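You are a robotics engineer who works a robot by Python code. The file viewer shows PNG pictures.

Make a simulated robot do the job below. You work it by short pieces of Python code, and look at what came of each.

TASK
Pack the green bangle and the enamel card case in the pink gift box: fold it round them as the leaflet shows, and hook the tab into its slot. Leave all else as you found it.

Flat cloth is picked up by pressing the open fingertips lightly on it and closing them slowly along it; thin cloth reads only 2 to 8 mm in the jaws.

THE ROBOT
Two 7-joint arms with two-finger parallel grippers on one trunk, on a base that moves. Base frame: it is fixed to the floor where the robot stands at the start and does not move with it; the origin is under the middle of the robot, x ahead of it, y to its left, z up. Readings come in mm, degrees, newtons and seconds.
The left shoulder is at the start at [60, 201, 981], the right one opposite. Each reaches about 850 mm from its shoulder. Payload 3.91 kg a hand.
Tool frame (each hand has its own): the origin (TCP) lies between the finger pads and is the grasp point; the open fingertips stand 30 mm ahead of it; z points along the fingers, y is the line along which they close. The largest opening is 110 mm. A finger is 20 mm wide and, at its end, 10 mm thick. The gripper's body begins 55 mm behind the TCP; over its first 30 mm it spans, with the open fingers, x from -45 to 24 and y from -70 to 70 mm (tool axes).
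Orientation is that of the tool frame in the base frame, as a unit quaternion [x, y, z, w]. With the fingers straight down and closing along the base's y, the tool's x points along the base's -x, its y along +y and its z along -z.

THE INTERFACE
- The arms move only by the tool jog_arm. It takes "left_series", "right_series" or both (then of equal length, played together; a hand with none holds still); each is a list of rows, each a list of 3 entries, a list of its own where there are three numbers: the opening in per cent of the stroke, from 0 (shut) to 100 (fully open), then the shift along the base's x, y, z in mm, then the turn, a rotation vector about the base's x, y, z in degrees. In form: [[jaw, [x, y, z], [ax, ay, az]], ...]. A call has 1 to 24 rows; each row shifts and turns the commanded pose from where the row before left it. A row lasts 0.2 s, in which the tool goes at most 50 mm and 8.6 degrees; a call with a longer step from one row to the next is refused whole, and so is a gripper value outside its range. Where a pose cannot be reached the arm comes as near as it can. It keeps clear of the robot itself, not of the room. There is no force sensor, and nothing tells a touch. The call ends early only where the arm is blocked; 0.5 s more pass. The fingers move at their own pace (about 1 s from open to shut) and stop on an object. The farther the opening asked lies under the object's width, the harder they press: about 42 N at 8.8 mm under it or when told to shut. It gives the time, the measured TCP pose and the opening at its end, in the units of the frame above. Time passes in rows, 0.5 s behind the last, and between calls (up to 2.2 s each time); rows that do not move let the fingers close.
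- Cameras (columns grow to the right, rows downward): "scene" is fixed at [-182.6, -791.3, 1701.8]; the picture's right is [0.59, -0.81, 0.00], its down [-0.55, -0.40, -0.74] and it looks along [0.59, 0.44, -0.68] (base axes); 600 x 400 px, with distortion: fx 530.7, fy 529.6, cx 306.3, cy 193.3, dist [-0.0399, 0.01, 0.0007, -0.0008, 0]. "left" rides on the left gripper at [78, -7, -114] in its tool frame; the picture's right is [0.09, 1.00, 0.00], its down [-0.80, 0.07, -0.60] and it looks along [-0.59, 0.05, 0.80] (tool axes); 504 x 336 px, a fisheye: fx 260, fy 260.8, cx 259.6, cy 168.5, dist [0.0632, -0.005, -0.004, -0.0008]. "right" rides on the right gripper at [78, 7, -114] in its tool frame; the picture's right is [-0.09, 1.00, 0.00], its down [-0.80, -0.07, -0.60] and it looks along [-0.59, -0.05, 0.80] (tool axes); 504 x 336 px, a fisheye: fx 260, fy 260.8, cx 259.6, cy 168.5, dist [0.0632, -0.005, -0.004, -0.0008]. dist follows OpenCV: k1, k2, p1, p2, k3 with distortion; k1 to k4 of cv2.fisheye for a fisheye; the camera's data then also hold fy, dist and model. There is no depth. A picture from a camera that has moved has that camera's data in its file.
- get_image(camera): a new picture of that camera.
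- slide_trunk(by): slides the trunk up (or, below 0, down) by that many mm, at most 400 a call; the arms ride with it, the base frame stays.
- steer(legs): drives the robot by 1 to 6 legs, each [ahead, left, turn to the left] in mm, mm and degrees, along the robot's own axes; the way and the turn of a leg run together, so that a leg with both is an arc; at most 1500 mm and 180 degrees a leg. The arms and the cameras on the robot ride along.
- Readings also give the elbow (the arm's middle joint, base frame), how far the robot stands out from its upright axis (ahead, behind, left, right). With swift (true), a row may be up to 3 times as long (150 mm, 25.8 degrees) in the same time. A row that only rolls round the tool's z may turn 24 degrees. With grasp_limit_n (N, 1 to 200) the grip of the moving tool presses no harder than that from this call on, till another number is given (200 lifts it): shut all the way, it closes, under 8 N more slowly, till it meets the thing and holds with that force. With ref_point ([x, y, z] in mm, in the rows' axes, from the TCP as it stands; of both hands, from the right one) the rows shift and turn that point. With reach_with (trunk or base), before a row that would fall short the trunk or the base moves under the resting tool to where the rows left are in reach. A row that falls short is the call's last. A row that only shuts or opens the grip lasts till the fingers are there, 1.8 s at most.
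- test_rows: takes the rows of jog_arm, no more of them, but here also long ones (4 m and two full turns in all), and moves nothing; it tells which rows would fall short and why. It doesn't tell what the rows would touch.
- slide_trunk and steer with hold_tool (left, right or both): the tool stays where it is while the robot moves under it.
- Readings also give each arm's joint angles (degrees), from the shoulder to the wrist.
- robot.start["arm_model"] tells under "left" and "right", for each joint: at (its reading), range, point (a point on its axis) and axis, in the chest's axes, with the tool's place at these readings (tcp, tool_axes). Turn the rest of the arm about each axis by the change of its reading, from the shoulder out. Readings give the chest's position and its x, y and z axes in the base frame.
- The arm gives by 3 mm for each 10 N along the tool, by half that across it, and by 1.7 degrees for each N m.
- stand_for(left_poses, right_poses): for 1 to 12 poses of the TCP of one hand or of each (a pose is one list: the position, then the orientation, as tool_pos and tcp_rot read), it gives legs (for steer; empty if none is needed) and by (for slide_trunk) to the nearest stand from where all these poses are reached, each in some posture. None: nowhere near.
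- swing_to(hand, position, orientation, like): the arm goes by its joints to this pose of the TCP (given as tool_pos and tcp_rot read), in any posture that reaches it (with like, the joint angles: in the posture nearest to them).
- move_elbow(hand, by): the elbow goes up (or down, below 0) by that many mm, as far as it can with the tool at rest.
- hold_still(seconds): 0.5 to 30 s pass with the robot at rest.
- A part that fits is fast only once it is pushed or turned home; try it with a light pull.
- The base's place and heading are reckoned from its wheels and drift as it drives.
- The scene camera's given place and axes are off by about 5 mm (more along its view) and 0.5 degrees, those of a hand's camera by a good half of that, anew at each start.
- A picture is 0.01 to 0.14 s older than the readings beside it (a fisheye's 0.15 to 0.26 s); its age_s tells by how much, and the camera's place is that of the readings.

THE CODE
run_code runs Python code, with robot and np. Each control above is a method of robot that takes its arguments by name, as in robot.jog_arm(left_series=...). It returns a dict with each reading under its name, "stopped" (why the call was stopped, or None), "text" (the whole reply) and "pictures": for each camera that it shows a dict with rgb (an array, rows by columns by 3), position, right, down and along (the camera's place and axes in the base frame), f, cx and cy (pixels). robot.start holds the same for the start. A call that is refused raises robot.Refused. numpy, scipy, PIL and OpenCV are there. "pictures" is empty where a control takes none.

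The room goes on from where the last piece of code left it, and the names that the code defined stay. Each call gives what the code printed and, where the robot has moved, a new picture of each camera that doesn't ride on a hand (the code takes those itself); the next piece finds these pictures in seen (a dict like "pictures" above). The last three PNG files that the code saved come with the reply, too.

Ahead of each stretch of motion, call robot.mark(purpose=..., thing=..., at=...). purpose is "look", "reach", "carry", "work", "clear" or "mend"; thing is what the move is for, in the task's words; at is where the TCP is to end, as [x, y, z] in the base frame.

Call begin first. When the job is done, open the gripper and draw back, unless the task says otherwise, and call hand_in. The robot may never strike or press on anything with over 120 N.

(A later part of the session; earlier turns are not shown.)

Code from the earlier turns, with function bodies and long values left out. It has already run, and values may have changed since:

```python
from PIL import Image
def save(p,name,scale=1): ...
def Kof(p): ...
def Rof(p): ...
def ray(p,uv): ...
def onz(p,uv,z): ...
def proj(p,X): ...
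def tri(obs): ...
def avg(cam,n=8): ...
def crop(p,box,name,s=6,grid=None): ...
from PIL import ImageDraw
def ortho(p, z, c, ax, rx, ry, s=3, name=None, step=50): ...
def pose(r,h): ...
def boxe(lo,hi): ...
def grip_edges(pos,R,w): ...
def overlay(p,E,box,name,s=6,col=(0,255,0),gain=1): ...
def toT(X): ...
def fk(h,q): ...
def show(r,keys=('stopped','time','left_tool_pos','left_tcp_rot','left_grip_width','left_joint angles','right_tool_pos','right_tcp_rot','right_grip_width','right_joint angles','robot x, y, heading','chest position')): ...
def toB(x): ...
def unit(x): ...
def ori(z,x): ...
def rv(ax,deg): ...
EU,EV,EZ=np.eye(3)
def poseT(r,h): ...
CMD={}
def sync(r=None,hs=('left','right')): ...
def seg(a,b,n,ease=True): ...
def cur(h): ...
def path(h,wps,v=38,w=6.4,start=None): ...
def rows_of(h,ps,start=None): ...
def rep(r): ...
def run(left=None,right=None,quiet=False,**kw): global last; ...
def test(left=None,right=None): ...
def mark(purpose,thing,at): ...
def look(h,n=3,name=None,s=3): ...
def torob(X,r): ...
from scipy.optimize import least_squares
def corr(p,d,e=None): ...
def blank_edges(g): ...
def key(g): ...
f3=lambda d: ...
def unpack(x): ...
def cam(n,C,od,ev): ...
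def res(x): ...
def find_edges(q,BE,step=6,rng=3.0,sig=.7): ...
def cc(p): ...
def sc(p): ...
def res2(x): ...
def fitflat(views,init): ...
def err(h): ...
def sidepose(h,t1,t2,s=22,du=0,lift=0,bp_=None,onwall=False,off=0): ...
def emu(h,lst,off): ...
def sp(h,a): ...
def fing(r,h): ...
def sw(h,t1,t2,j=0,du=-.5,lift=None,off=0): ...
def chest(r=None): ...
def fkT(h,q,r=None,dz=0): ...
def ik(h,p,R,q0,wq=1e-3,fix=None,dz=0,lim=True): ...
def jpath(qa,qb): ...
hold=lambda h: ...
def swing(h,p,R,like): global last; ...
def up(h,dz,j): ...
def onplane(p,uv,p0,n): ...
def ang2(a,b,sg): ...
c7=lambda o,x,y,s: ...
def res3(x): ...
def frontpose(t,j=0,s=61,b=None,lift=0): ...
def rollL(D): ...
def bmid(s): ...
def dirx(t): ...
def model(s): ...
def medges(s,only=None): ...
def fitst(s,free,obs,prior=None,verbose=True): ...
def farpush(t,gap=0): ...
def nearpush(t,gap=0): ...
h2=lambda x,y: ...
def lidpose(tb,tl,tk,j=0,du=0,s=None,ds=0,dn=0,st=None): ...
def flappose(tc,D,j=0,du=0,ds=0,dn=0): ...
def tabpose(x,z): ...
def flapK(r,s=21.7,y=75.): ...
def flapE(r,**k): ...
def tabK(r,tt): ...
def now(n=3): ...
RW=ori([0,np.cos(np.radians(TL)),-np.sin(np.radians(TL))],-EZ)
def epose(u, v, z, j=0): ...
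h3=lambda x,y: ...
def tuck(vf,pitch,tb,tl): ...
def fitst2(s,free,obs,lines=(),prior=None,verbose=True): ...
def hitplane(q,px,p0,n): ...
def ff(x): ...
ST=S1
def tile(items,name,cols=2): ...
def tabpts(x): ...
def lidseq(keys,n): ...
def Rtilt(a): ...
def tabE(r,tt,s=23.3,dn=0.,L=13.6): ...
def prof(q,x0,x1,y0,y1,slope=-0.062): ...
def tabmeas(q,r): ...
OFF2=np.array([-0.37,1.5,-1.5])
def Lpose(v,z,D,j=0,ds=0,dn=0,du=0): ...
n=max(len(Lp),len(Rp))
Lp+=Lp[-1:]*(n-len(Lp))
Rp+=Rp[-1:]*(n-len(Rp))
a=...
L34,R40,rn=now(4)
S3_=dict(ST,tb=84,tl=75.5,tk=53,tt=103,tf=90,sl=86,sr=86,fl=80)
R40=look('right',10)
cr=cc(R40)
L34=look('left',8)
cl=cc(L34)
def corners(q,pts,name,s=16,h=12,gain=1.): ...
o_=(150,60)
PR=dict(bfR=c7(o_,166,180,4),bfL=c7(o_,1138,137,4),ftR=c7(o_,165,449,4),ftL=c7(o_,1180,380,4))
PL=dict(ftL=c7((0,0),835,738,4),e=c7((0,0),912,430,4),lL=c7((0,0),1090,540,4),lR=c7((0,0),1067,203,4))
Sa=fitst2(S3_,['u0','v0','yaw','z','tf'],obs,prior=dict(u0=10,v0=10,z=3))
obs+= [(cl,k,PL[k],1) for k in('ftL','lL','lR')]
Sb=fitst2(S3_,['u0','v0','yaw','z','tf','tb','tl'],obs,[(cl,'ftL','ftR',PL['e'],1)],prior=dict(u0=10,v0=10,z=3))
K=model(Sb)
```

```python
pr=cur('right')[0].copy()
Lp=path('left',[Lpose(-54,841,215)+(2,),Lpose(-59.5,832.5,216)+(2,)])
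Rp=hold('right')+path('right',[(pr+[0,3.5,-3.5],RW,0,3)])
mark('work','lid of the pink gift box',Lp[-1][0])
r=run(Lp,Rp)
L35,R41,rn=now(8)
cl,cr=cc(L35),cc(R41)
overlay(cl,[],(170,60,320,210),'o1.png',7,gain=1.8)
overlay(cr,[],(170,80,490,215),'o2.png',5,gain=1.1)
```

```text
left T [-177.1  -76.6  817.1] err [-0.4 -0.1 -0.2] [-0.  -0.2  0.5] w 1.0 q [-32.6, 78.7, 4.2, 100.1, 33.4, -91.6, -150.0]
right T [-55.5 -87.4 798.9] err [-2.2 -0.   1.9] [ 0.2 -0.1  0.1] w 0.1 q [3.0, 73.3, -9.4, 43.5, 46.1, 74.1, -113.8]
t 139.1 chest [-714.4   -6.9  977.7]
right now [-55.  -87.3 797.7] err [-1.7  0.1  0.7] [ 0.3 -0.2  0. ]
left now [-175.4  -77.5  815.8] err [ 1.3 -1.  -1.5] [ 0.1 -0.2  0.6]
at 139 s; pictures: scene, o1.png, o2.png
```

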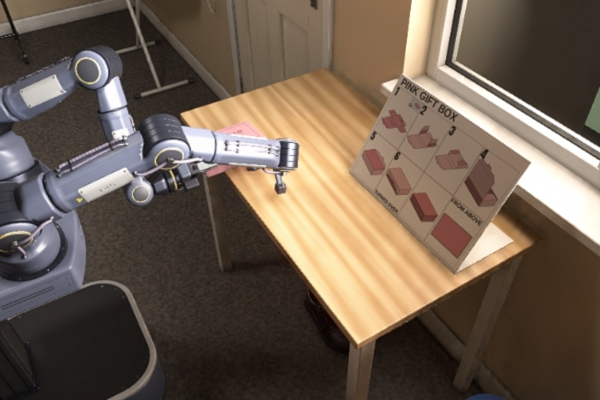

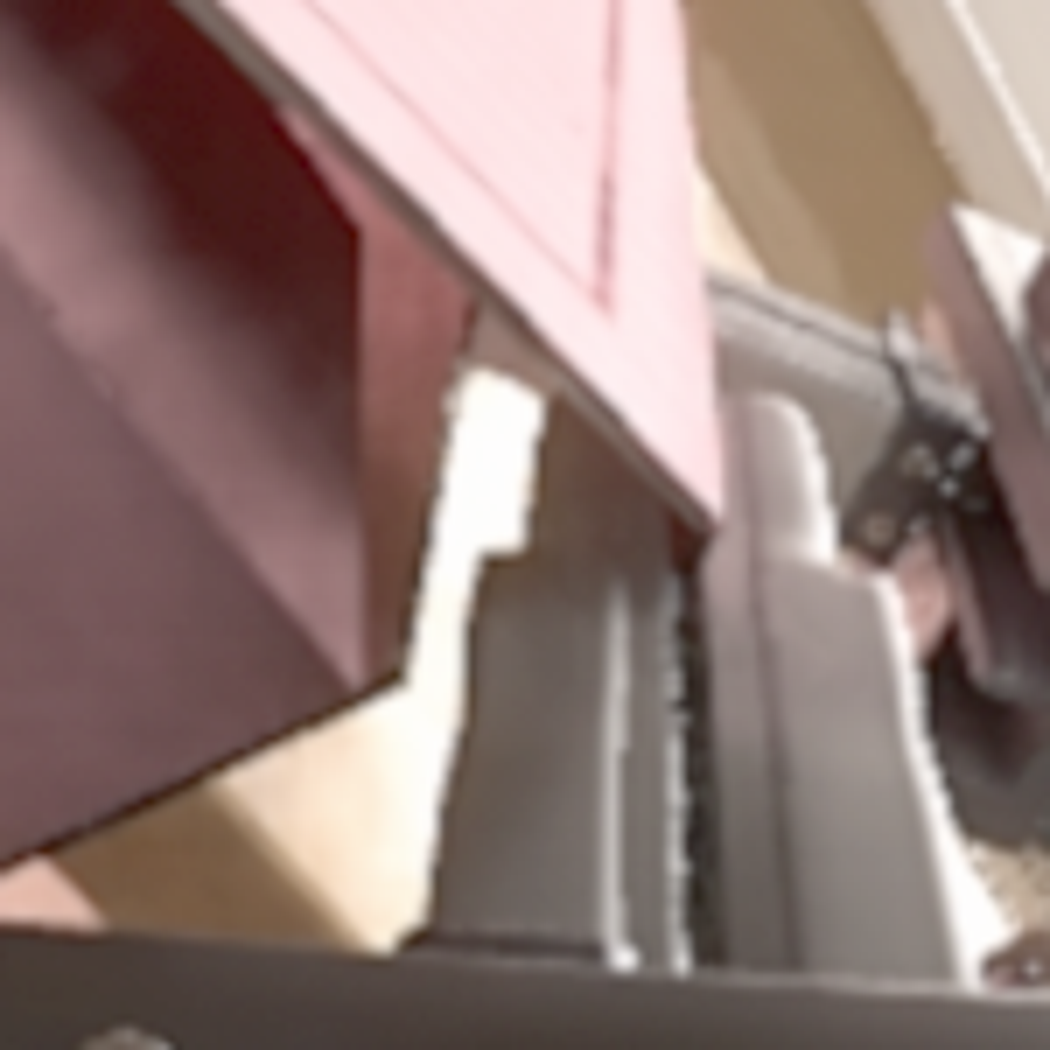

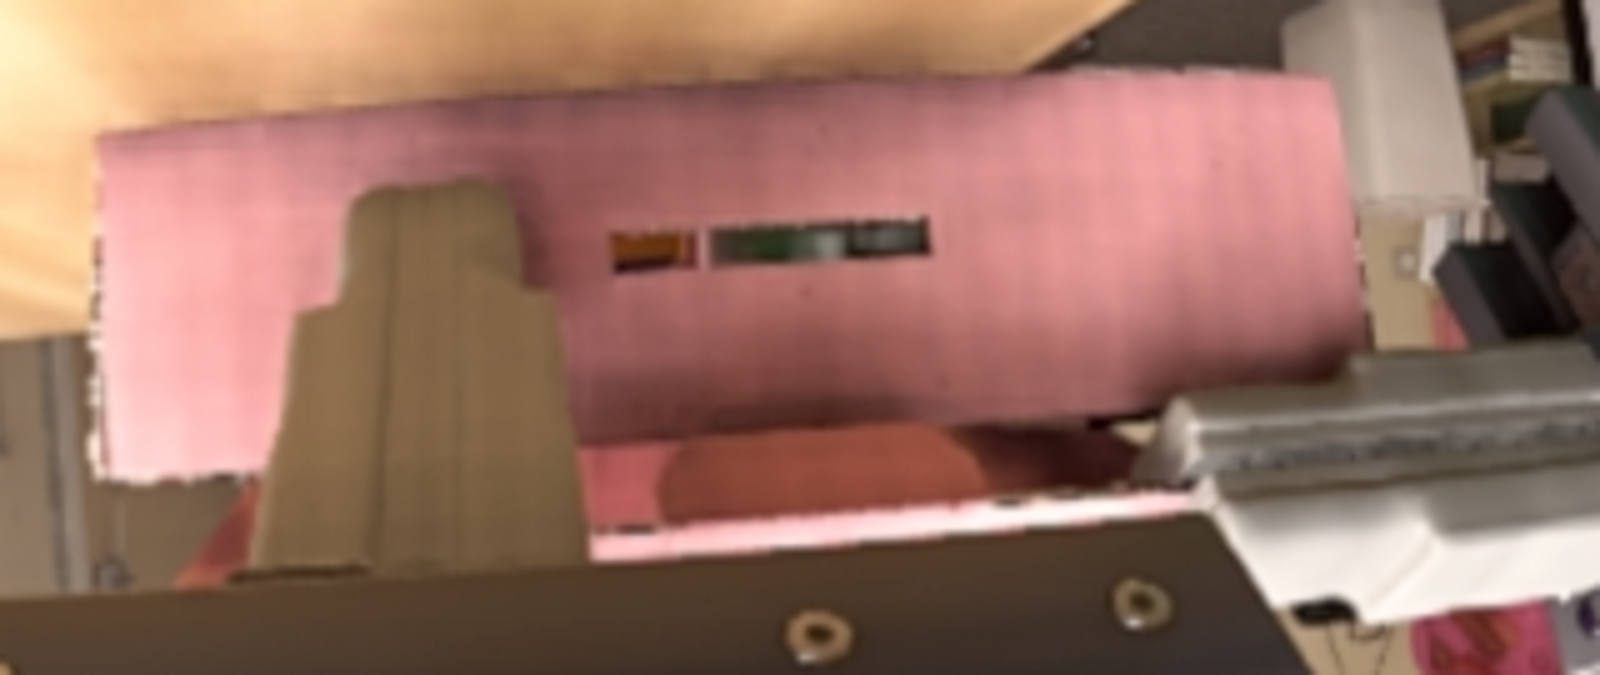

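```python
def relL(cl,r,px,y=75.15-91.1):
    p,R=poseT(r,'left'); x=hitplane2(cl,px,p+y*R[:,2],R[:,0],R[:,1]); return x
def hitplane2(q,px,p0,a,b):
    return least_squares(lambda x:proj(q,[toB(p0+x[0]*a+x[1]*b)])[0]-px,[0,0]).x
o_=(170,60); p,R=poseT(rn,'left')
pts={'Lcorner':(718,522),'ftL':(406,682),'stfL':(358,700),'finger inner corner':(466,700),'finger pad edge':(672,700)}
out={k:relL(cl,rn,c7(o_,*v,7)) for k,v in pts.items()}
for k,x in out.items(): print(k,x.round(1),'rel L (v,z):',((x-out['Lcorner'])@np.array([R[1:,0],R[1:,1]])).round(1))
# finger's upper face is at tool x=+10
for px in [(466,700),(476,570),(432,900)]:
    print(px,hitplane2(cl,c7(o_,*px,7),p+10*R[:,0],R[:,1],R[:,2]).round(1))
o_=(170,80)
PR=dict(bfR=c7(o_,101,135,5),bfL=c7(o_,1330,77,5),ftR=c7(o_,106,479,5))
Sa=fitst2(Sb,['u0','v0','z','tf'],[(cr,k,v,.7) for k,v in PR.items()],[(cr,'ftL','ftR',c7(o_,1050,421,5),.7),(cr,'bfL','ftL',c7(o_,1364,320,5),.7)],prior=dict(u0=10,v0=10,z=3)); K=model(Sa)
print({k:K[k].round(1) for k in('bfL','bfR','ftL','ftR')})
for px,v in [((700,436),-69),((930,424),-69),((800,516),-80),((620,446),-60),((612,233),-58),((612,273),-58)]: print(px,hitplane(cr,c7(o_,*px,5),np.array([-100,v,800.]),EV).round(1))
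```

```text
Lcorner [24.5  1.4] rel L (v,z): [0. 0.]
ftL [ 10.9 -17.4] rel L (v,z): [  0.1 -23.1]
stfL [  9.2 -20.5] rel L (v,z): [  0.6 -26.6]
finger inner corner [  9.9 -13.4] rel L (v,z): [ -3.1 -20.6]
finger pad edge [11.1 -0.1] rel L (v,z): [-10.  -9.]
(466, 700) [-13.4 -16.2]
(476, 570) [-13.9   0.2]
(432, 900) [-13.9 -35.9]
{'u0': (-99.7, 0.3), 'v0': (6.2, 0.7), 'z': (760.0, 0.2), 'tf': (84.9, 1.5)} res [-0.8 -0.  -0.5  0.3  0.8  0.8 -0.9  0.6]
{'bfL': array([-191.2,  -54.3,  759.7]), 'bfR': array([ -9. , -55.4, 759.7]), 'ftL': array([-191.3,  -58.8,  807.7]), 'ftR': array([ -9. , -59.9, 807.7])}
(700, 436) [-86.4 -69.  806.6]
(930, 424) [-116.  -69.  807.]
(800, 516) [-96.  -80.  816.2]
(620, 446) [-77.2 -60.  807.5]
(612, 233) [-78.3 -58.  779.6]
(612, 273) [-77.9 -58.  784.8]
at 139 s; pictures: none, as the robot has not moved
```

```python
pr=cur('right')[0].copy()
R22_=Rtilt(22)
def lidtip(u,v,z,a=22,j=0): # lower front edge of the right fingertips
    R=Rtilt(a); return (np.array([u,v,z])-30*R[:,2]-9.7*R[:,0]-np.array([-2.3,.3,0]),R,j)
Lp=path('left',[Lpose(-60.4,826,221)+(2,)]); Lp+=Lp[-1:]
Lp+=path('left',[Lpose(-61.0,819,225)+(2,),Lpose(-61.4,812,228)+(2,)],start=Lp[-1])
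Rp=hold('right')*2+path('right',[(pr+[-2,-22,4],RW,0,1),(pr+[-10,-36,20],Rtilt(31),0,1),lidtip(-80,-88,826,26)+(2,),lidtip(-88,-58,824)+(2,),lidtip(-88,-48,815)+(2,)])
n=max(len(Lp),len(Rp)); Lp+=Lp[-1:]*(n-len(Lp)); Rp+=Rp[-1:]*(n-len(Rp))
for a,b in zip(Lp,Rp): print(a[0].round(1),b[0].round(1),'tip up',(b[0]+30*b[1][:,2]-9.7*b[1][:,0]).round(1)[1:],'low',(b[0]+30*b[1][:,2]+9.7*b[1][:,0]).round(1)[1:])
test(Lp,Rp)
```

```text
[-176.7  -76.3  813.3] [-53.3 -87.4 797. ] tip up [-57.3 787.7] low [-68.4 771.8]
[-176.7  -76.1  809.2] [-53.3 -87.4 797. ] tip up [-57.3 787.7] low [-68.4 771.8]
[-176.7  -76.1  809.2] [ -55.3 -109.4  801. ] tip up [-79.3 791.7] low [-90.4 775.8]
[-176.7  -75.8  805.1] [ -63.3 -123.4  817. ] tip up [-92.7 809.9] low [-102.7  793.2]
[-176.7  -75.6  801. ] [ -70.5 -117.2  832.4] tip up [-86.2 826.6] low [-95.5 809.6]
[-176.7  -75.3  797.1] [ -77.7 -111.   847.9] tip up [-79.8 843.4] low [-88.3 826. ]
[-176.7  -75.1  793.2] [-81.7 -96.7 846.1] tip up [-65.4 842.7] low [-73.3 825. ]
[-176.7  -75.1  793.2] [-85.7 -82.5 844.2] tip up [-51. 842.] low [-58.3 824. ]
[-176.7  -75.1  793.2] [-85.7 -77.5 839.7] tip up [-46.  837.5] low [-53.3 819.5]
[-176.7  -75.1  793.2] [-85.7 -72.5 835.2] tip up [-41. 833.] low [-48.3 815. ]
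every row is in reach
at 139 s; pictures: scene
```

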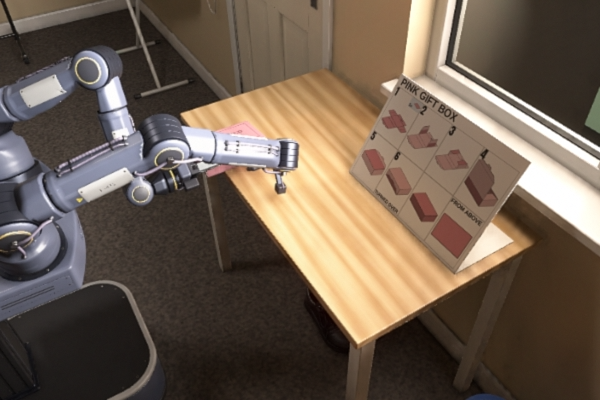

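```python
Rp[2]=(pr+np.array([-2,-26,3]),RW,0)
mark('work','lid of the pink gift box',Lp[-1][0])
r=run(Lp,Rp)
L36,R42,rn=now(8)
cl,cr=cc(L36),cc(R42)
save(L36,'L36.png',3)
overlay(cr,[],(100,20,490,215),'o2.png',4,gain=1.1)
```

```text
left T [-175.9  -76.8  793.7] err [ 0.8 -1.7  0.5] [ 0.2 -0.1  0.4] w 1.0 q [-37.1, 82.3, -2.1, 97.9, 36.7, -89.2, -156.4]
right T [-87.7 -72.3 835.2] err [-2.   0.2 -0. ] [ 0.1 -0.1 -0.3] w 0.1 q [6.7, 67.0, -1.5, 56.9, 51.9, 73.1, -121.2]
t 141.5 chest [-714.7   -7.   977.8]
right now [-87.4 -71.9 835.3] err [-1.7  0.6  0.1] [ 0.1 -0.1 -0.3]
left now [-175.8  -77.1  792.4] err [ 0.8 -2.  -0.8] [ 0.3 -0.2  0.3]
at 142 s; pictures: scene, L36.png, o2.png
```

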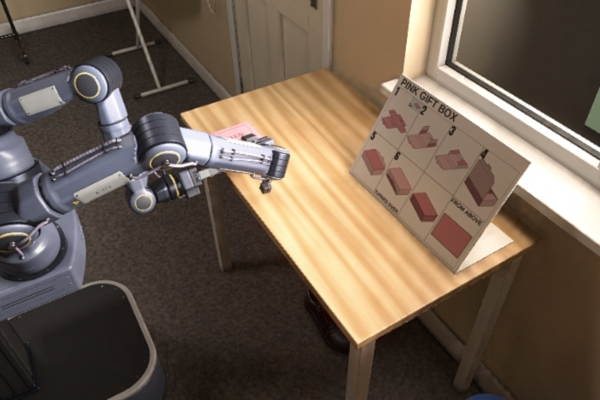

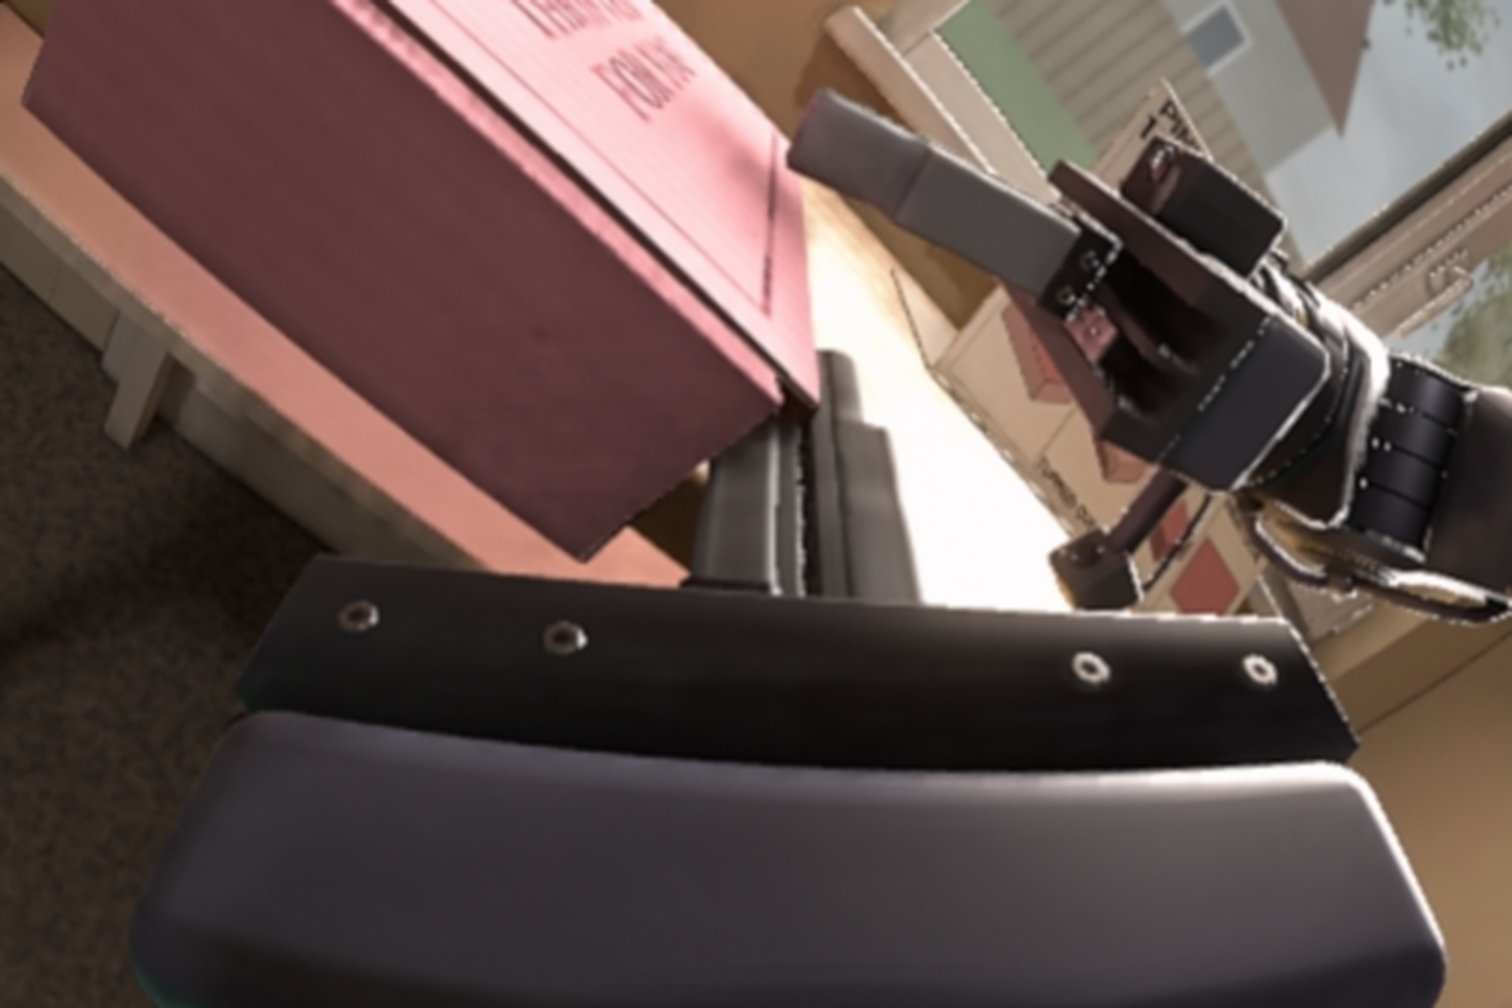

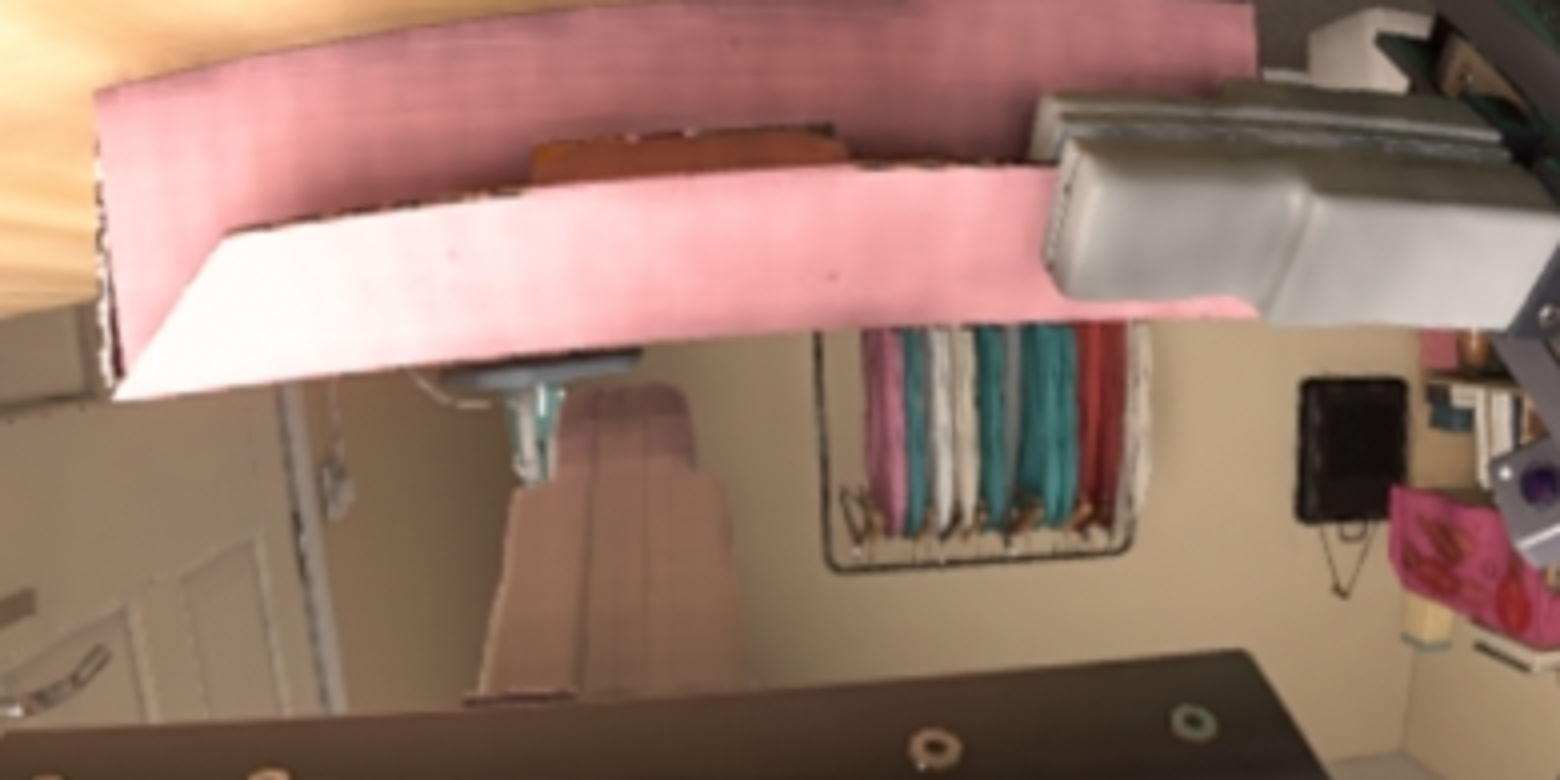

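```python
R42=look('right',16); cr=cc(R42)
overlay(cr,[],(222,42,322,128),'o1.png',12,gain=1.3)
overlay(cl,[],(230,100,290,165),'o2.png',14,gain=1.8)
print(toT(cr['position']))
o_=(100,20)
PR=dict(bfR=c7(o_,96,94,4),bfL=c7(o_,1254,5,4),lR=c7(o_,114,402,4),tR=c7(o_,226,235,4),lL=c7(o_,1260,317,4))
Sa=fitst2(dict(Sb,tb=94,tl=85,tk=48,tf=86),['u0','v0','yaw','z','tb','tl','tk'],[(cr,k,v,.7) for k,v in PR.items()],prior=dict(u0=10,v0=10,z=3,yaw=.5)); K=model(Sa)
print({k:K[k].round(1) for k in('bfL','bfR','lL','lR','tR','tbR','ttR','s0R','s1R')})
print({k:v.round(1) for k,v in flapK(rn,s=23.3).items() if k in('lL','lR','tR')})
```

```text
[[ -96.17724935 -210.66552287  806.92681748]]
{'u0': (-98.6, 0.3), 'v0': (4.0, 0.6), 'yaw': (90.1, 0.4), 'z': (759.4, 0.3), 'tb': (88.3, 1.0), 'tl': (91.6, 1.0), 'tk': (49.6, 1.9)} res [-2.6  0.2 -2.5  0.3  1.3 -0.9  1.1  0.5  2.4  0. ]
{'bfL': array([-189.6,  -57.2,  759.1]), 'bfR': array([ -7.4, -57. , 759.1]), 'lL': array([-189.6,  -57.8,  808.5]), 'lR': array([ -7.4, -57.6, 808.5]), 'tR': array([-37.5, -74.7, 788.4]), 'tbR': array([-76.8, -74.8, 788.4]), 'ttR': array([-82.3, -62.1, 781.8]), 's0R': array([-76. , -58.5, 778. ]), 's1R': array([-76. , -58.9, 784.5])}
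{'lL': array([-192. ,  -61.5,  809.7]), 'lR': array([ -9.8, -61.6, 810.2]), 'tR': array([-39.9, -79.1, 790.4])}
at 142 s; pictures: o1.png, o2.png
```

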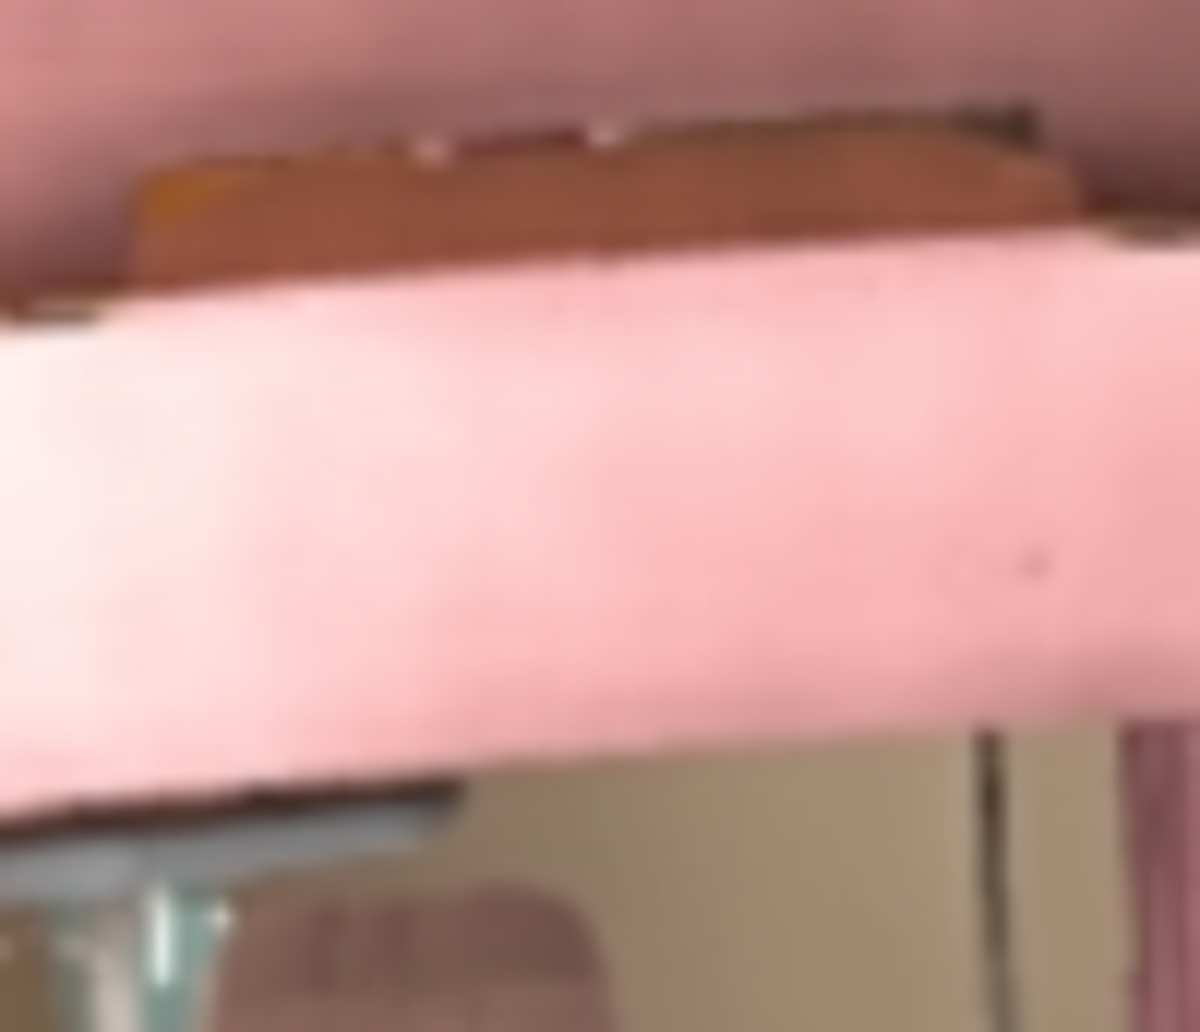

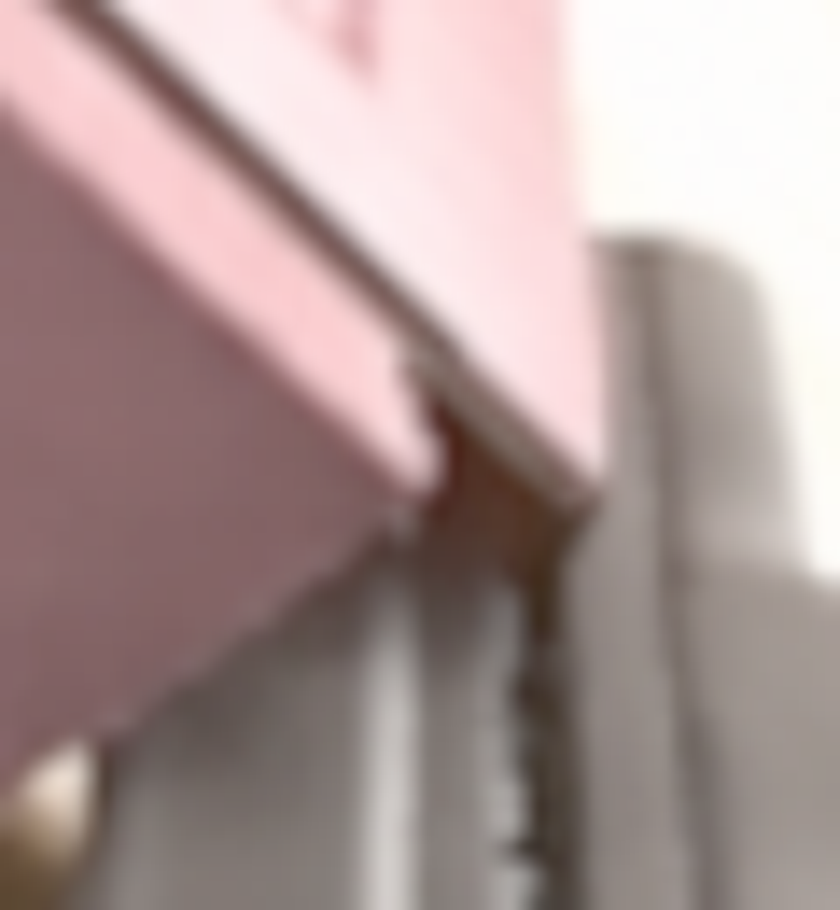

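```python
o_=(222,42)
for nm,px,v in [('slot low',(780,118),-58),('tab tip',(780,143),-66.5),('flap edge',(780,248),-78.5),('L top',(520,765),-61),('finger',(500,885),-48.5)]:
    print(nm,hitplane(cr,c7(o_,*px,12),np.array([-100,v,800.]),EV).round(1))
print('base',hitplane(cr,c7((100,20),500,15,4),np.array([-100,-56.5,800.]),EV).round(1))
o_=(230,100); p,R=poseT(rn,'left')
pts={'Lcorner':(598,492),'stfL':(425,498)}
out={k:relL(cl,rn,c7(o_,*v,14)) for k,v in pts.items()}
for k,x in out.items(): print(k,x.round(1),'rel L (v,z):',((x-out['Lcorner'])@np.array([R[1:,0],R[1:,1]])).round(1))
for k,px in (('bfL',h3(583,560)),('bbL',h3(24,101))):
    x=relL(cl,rn,px); print(k,((x-out['Lcorner'])@np.array([R[1:,0],R[1:,1]])).round(1))
overlay(cl,fing(rn,'right'),(240,15,380,115),'o2.png',8,gain=1.3)
```

```text
slot low [-108.9  -58.   778.8]
tab tip [-108.1  -66.5  781.5]
flap edge [-106.8  -78.5  788. ]
L top [-94.2 -61.  809. ]
finger [-92.5 -48.5 815.3]
base [-74.5 -56.5 758.4]
Lcorner [24.2  1.4] rel L (v,z): [0. 0.]
stfL [23.5 -3.8] rel L (v,z): [ 3.4 -4. ]
bfL [  4.8 -47.9]
bbL [124.  -47.8]
at 142 s; pictures: o2.png
```

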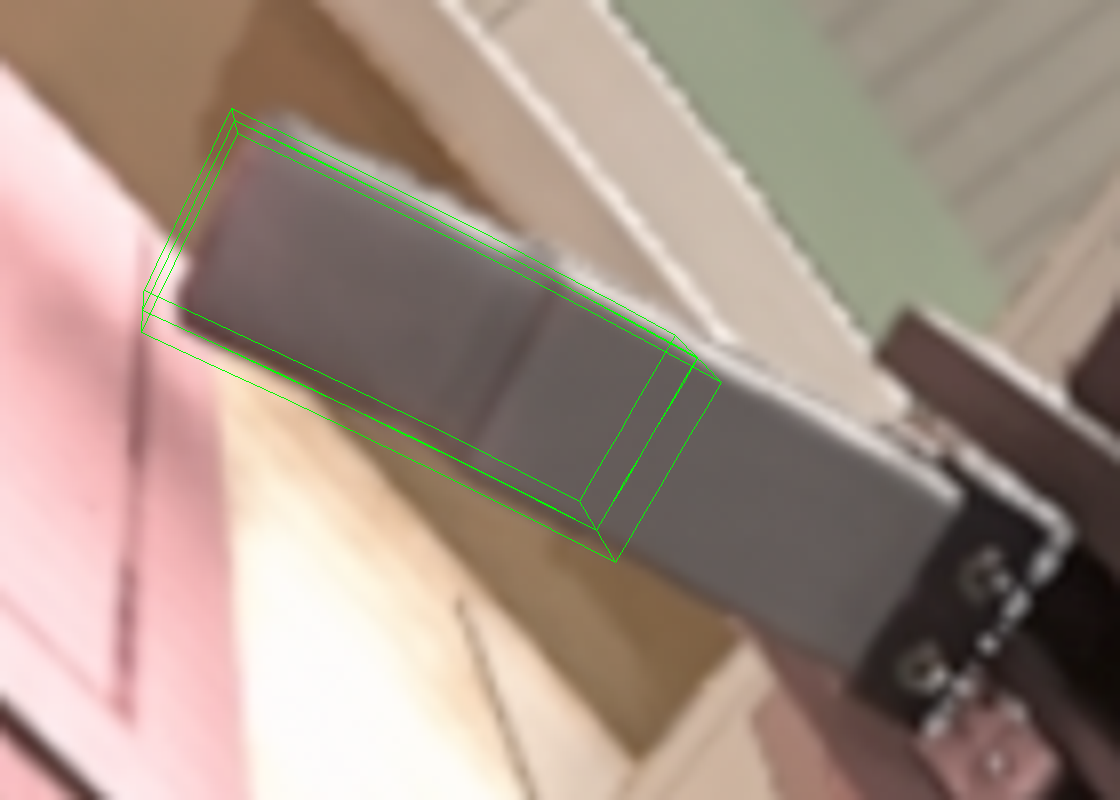

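```python
pr,Rr,_=cur('right')
Rp=[(pr+[0,0,-4],Rr,0),(pr+[0,0,-7],Rr,0),(pr+[0,0,-7],Rr,0)]
Lp=hold('left')*2+[Lpose(-61.4,812,228,5.5),Lpose(-61.4,812,228,5.5,dn=-1.2),Lpose(-61.4,812,228,5.5,dn=-2.3),Lpose(-61.4,812,228,5.5,dn=-2.3)]
Lp+=[Lpose(-61.4,812,D,5.5,ds=ds,dn=-2.4) for ds,D in ((3,231),(6,235),(9,238.5),(12,241),(15,242),(18,242))]
Rp+=Rp[-1:]*(len(Lp)-len(Rp))
t=robot.test_rows(left_series=rows_of('left',Lp),right_series=rows_of('right',Rp))['text']; print(t)
if t.startswith('every row'):
    mark('work','tab of the pink gift box',Lp[-1][0])
    r=run(Lp,Rp)
    L37,R43,rn=now(10)
    cl,cr=cc(L37),cc(R43)
    save(L37,'L37.png',3)
    overlay(cr,[],(100,20,490,175),'o2.png',4,gain=1.1)
    overlay(cr,[],(222,50,322,130),'o1.png',12,gain=1.3)
```

```text
every row is in reach
left T [-177.5  -82.5  774.6] err [-0.8 -1.5 -0.6] [-0.  -0.2  0.3] w 5.8 q [-46.7, 87.1, -12.6, 95.1, 45.0, -82.8, -161.7]
right T [-86.8 -73.5 831.1] err [-1.1 -1.   2.9] [ 0.3 -0.2 -0.4] w 0.1 q [7.1, 67.8, -1.3, 56.3, 52.0, 73.2, -121.6]
t 144.5 chest [-714.9   -6.9  979.5]
right now [-88.2 -72.7 830.4] err [-2.5 -0.2  2.1] [ 0.4 -0.3 -0.3]
left now [-177.3  -83.4  772.9] err [-0.6 -2.4 -2.2] [ 0.  -0.2  0.2]
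at 145 s; pictures: scene, L37.png, o2.png, o1.png
```

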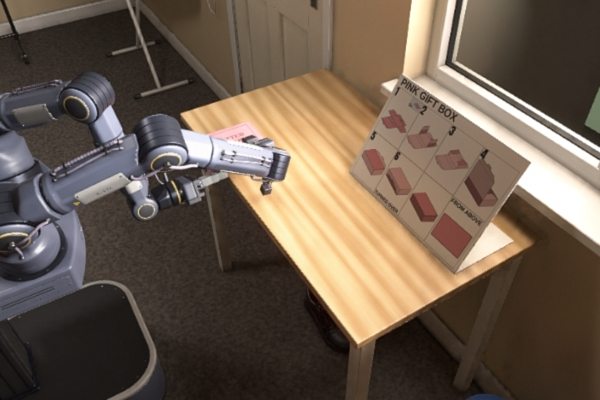

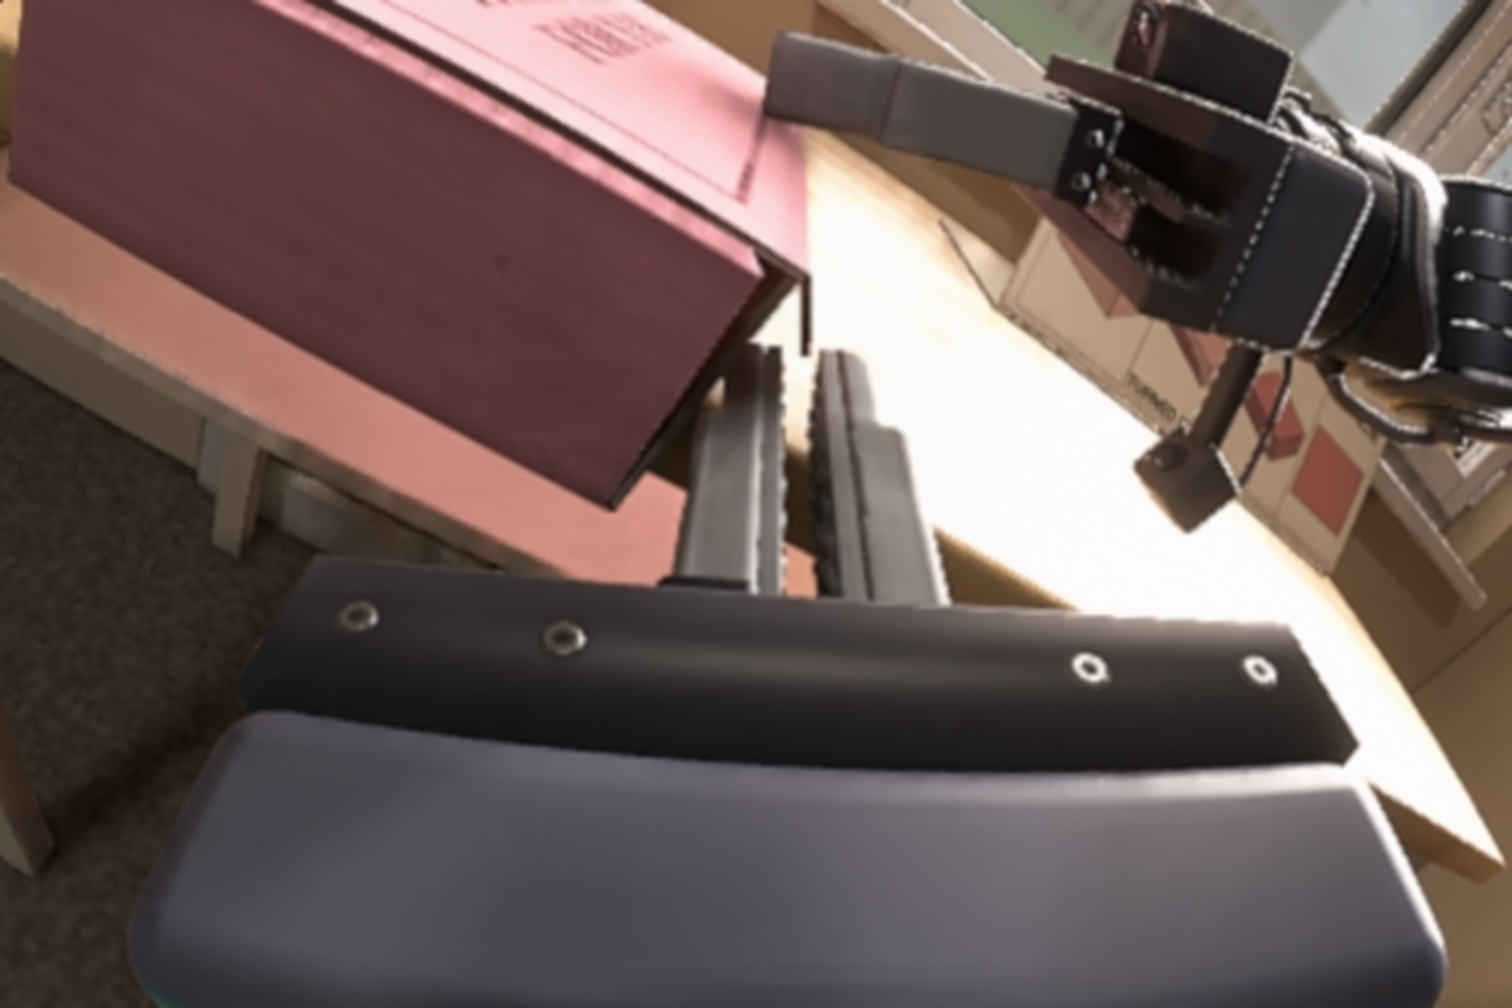

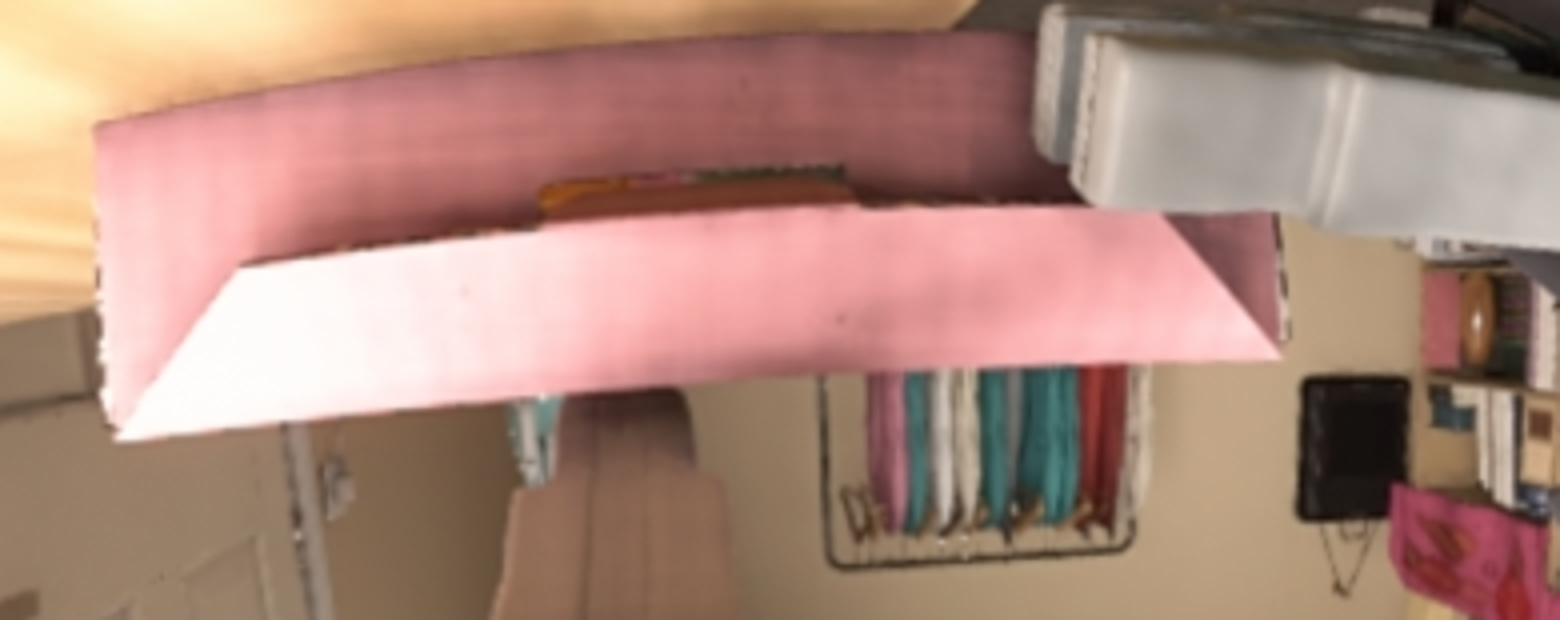

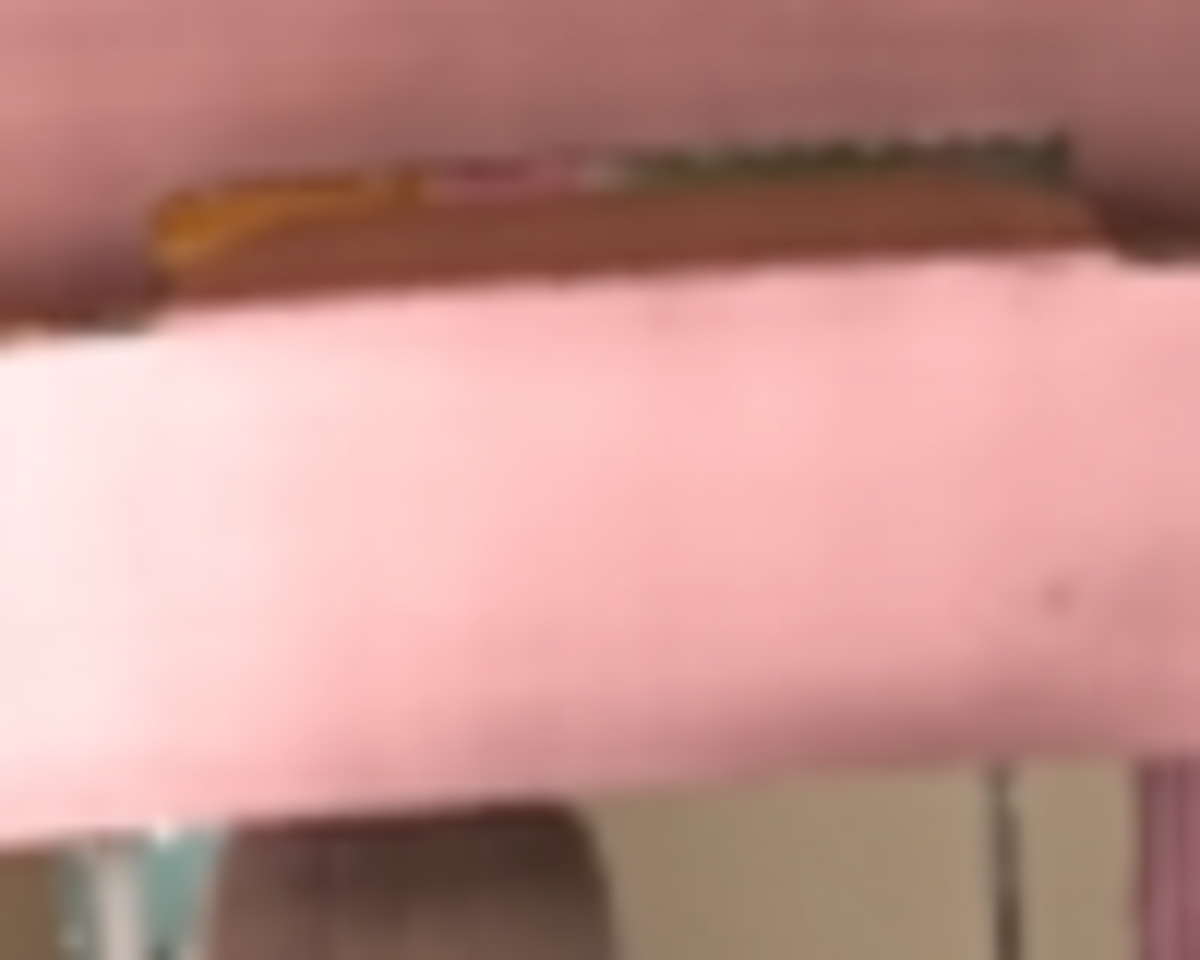

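```python
p,R=poseT(rn,'left'); M2=np.array([R[1:,0],R[1:,1]])
overlay(cl,[],(190,70,300,180),'o1.png',9,gain=1.6)
for k,px,y in (('Lcorner',h3(807,277),-16),('flap edge',h3(805,357),14.2),('bfL',h3(613,512),-16),('stfL',h3(762,277),-17),('bbL',h3(10,181),-16)):
    x=relL(cl,rn,px,y); print(k,x.round(1),'rel TCP (v,z)',(x@M2).round(1),'in CMD frame',(x@M2+CMD['left'][0][1:]).round(1))
print(CMD['left'][0])
```

```text
Lcorner [43.1 -2.2] rel TCP (v,z) [22.1 37.1] in CMD frame [-58.9 812.2]
flap edge [17.1  1.2] rel TCP (v,z) [ 7.  15.6] in CMD frame [-74.  790.8]
bfL [  2.3 -28.5] rel TCP (v,z) [ 26.2 -11.3] in CMD frame [-54.8 763.8]
stfL [42.9 -8. ] rel TCP (v,z) [27.2 34.2] in CMD frame [-53.8 809.3]
bbL [  58.8 -130.7] rel TCP (v,z) [143.   -9.3] in CMD frame [ 62.  765.8]
[-176.68158834  -81.01525765  775.16099617]
at 145 s; pictures: o1.png
```

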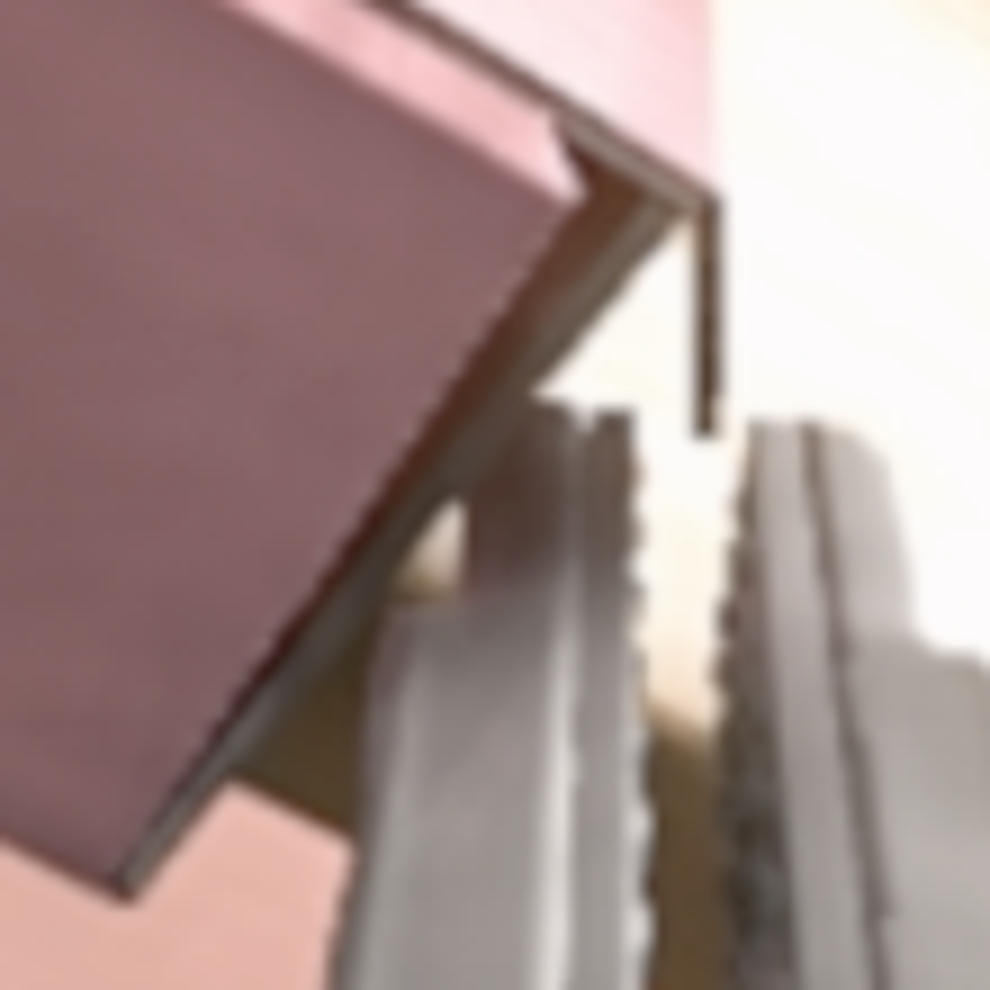

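```python
def Lat(u,v,z,D,j=5.5): return (np.array([u,v,z]),flappose(np.zeros(3),D)[1],j)
pr,Rr,_=cur('right')
Lp=path('left',[Lat(-174,-97,776,248)+(1,),Lat(-165,-101,783,255)+(1,),Lat(-157,-96,786,262)+(1,),Lat(-157,-85,786,262)+(3,)],w=7.5)
Rp=hold('right')*3+[(pr+[0,0,-d],Rr,0) for d in (.4,.8,1.2)]
t=robot.test_rows(left_series=rows_of('left',Lp),right_series=rows_of('right',Rp))['text']; print(t,len(Lp))
if t.startswith('every row'):
    mark('work','tab of the pink gift box',Lp[-1][0])
    r=run(Lp,Rp)
    L38,R44,rn=now(10)
    cl,cr=cc(L38),cc(R44)
    save(L38,'L38.png',3)
    overlay(cr,[],(100,20,490,175),'o2.png',4,gain=1.1)
    overlay(cr,[],(222,50,322,130),'o1.png',12,gain=1.3)
```

```text
every row is in reach 6
left T [-157.1  -87.1  784.6] err [-0.1 -2.1 -1.4] [0.1 0.  0.2] w 5.8 q [-66.5, 95.2, -37.4, 93.1, 60.3, -59.7, -167.7]
right T [-86.4 -72.4 831.2] err [-0.7  0.1  4.2] [ 0.5 -0.3 -0.4] w 0.1 q [7.0, 67.8, -1.2, 56.2, 52.1, 73.2, -121.6]
t 146.2 chest [-714.4   -6.9  976.6]
right now [-87.3 -71.5 830.3] err [-1.6  1.   3.3] [ 0.6 -0.3 -0.3]
left now [-158.3  -83.6  785.3] err [-1.3  1.4 -0.7] [0.3 0.  0. ]
at 146 s; pictures: scene, L38.png, o2.png, o1.png
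```

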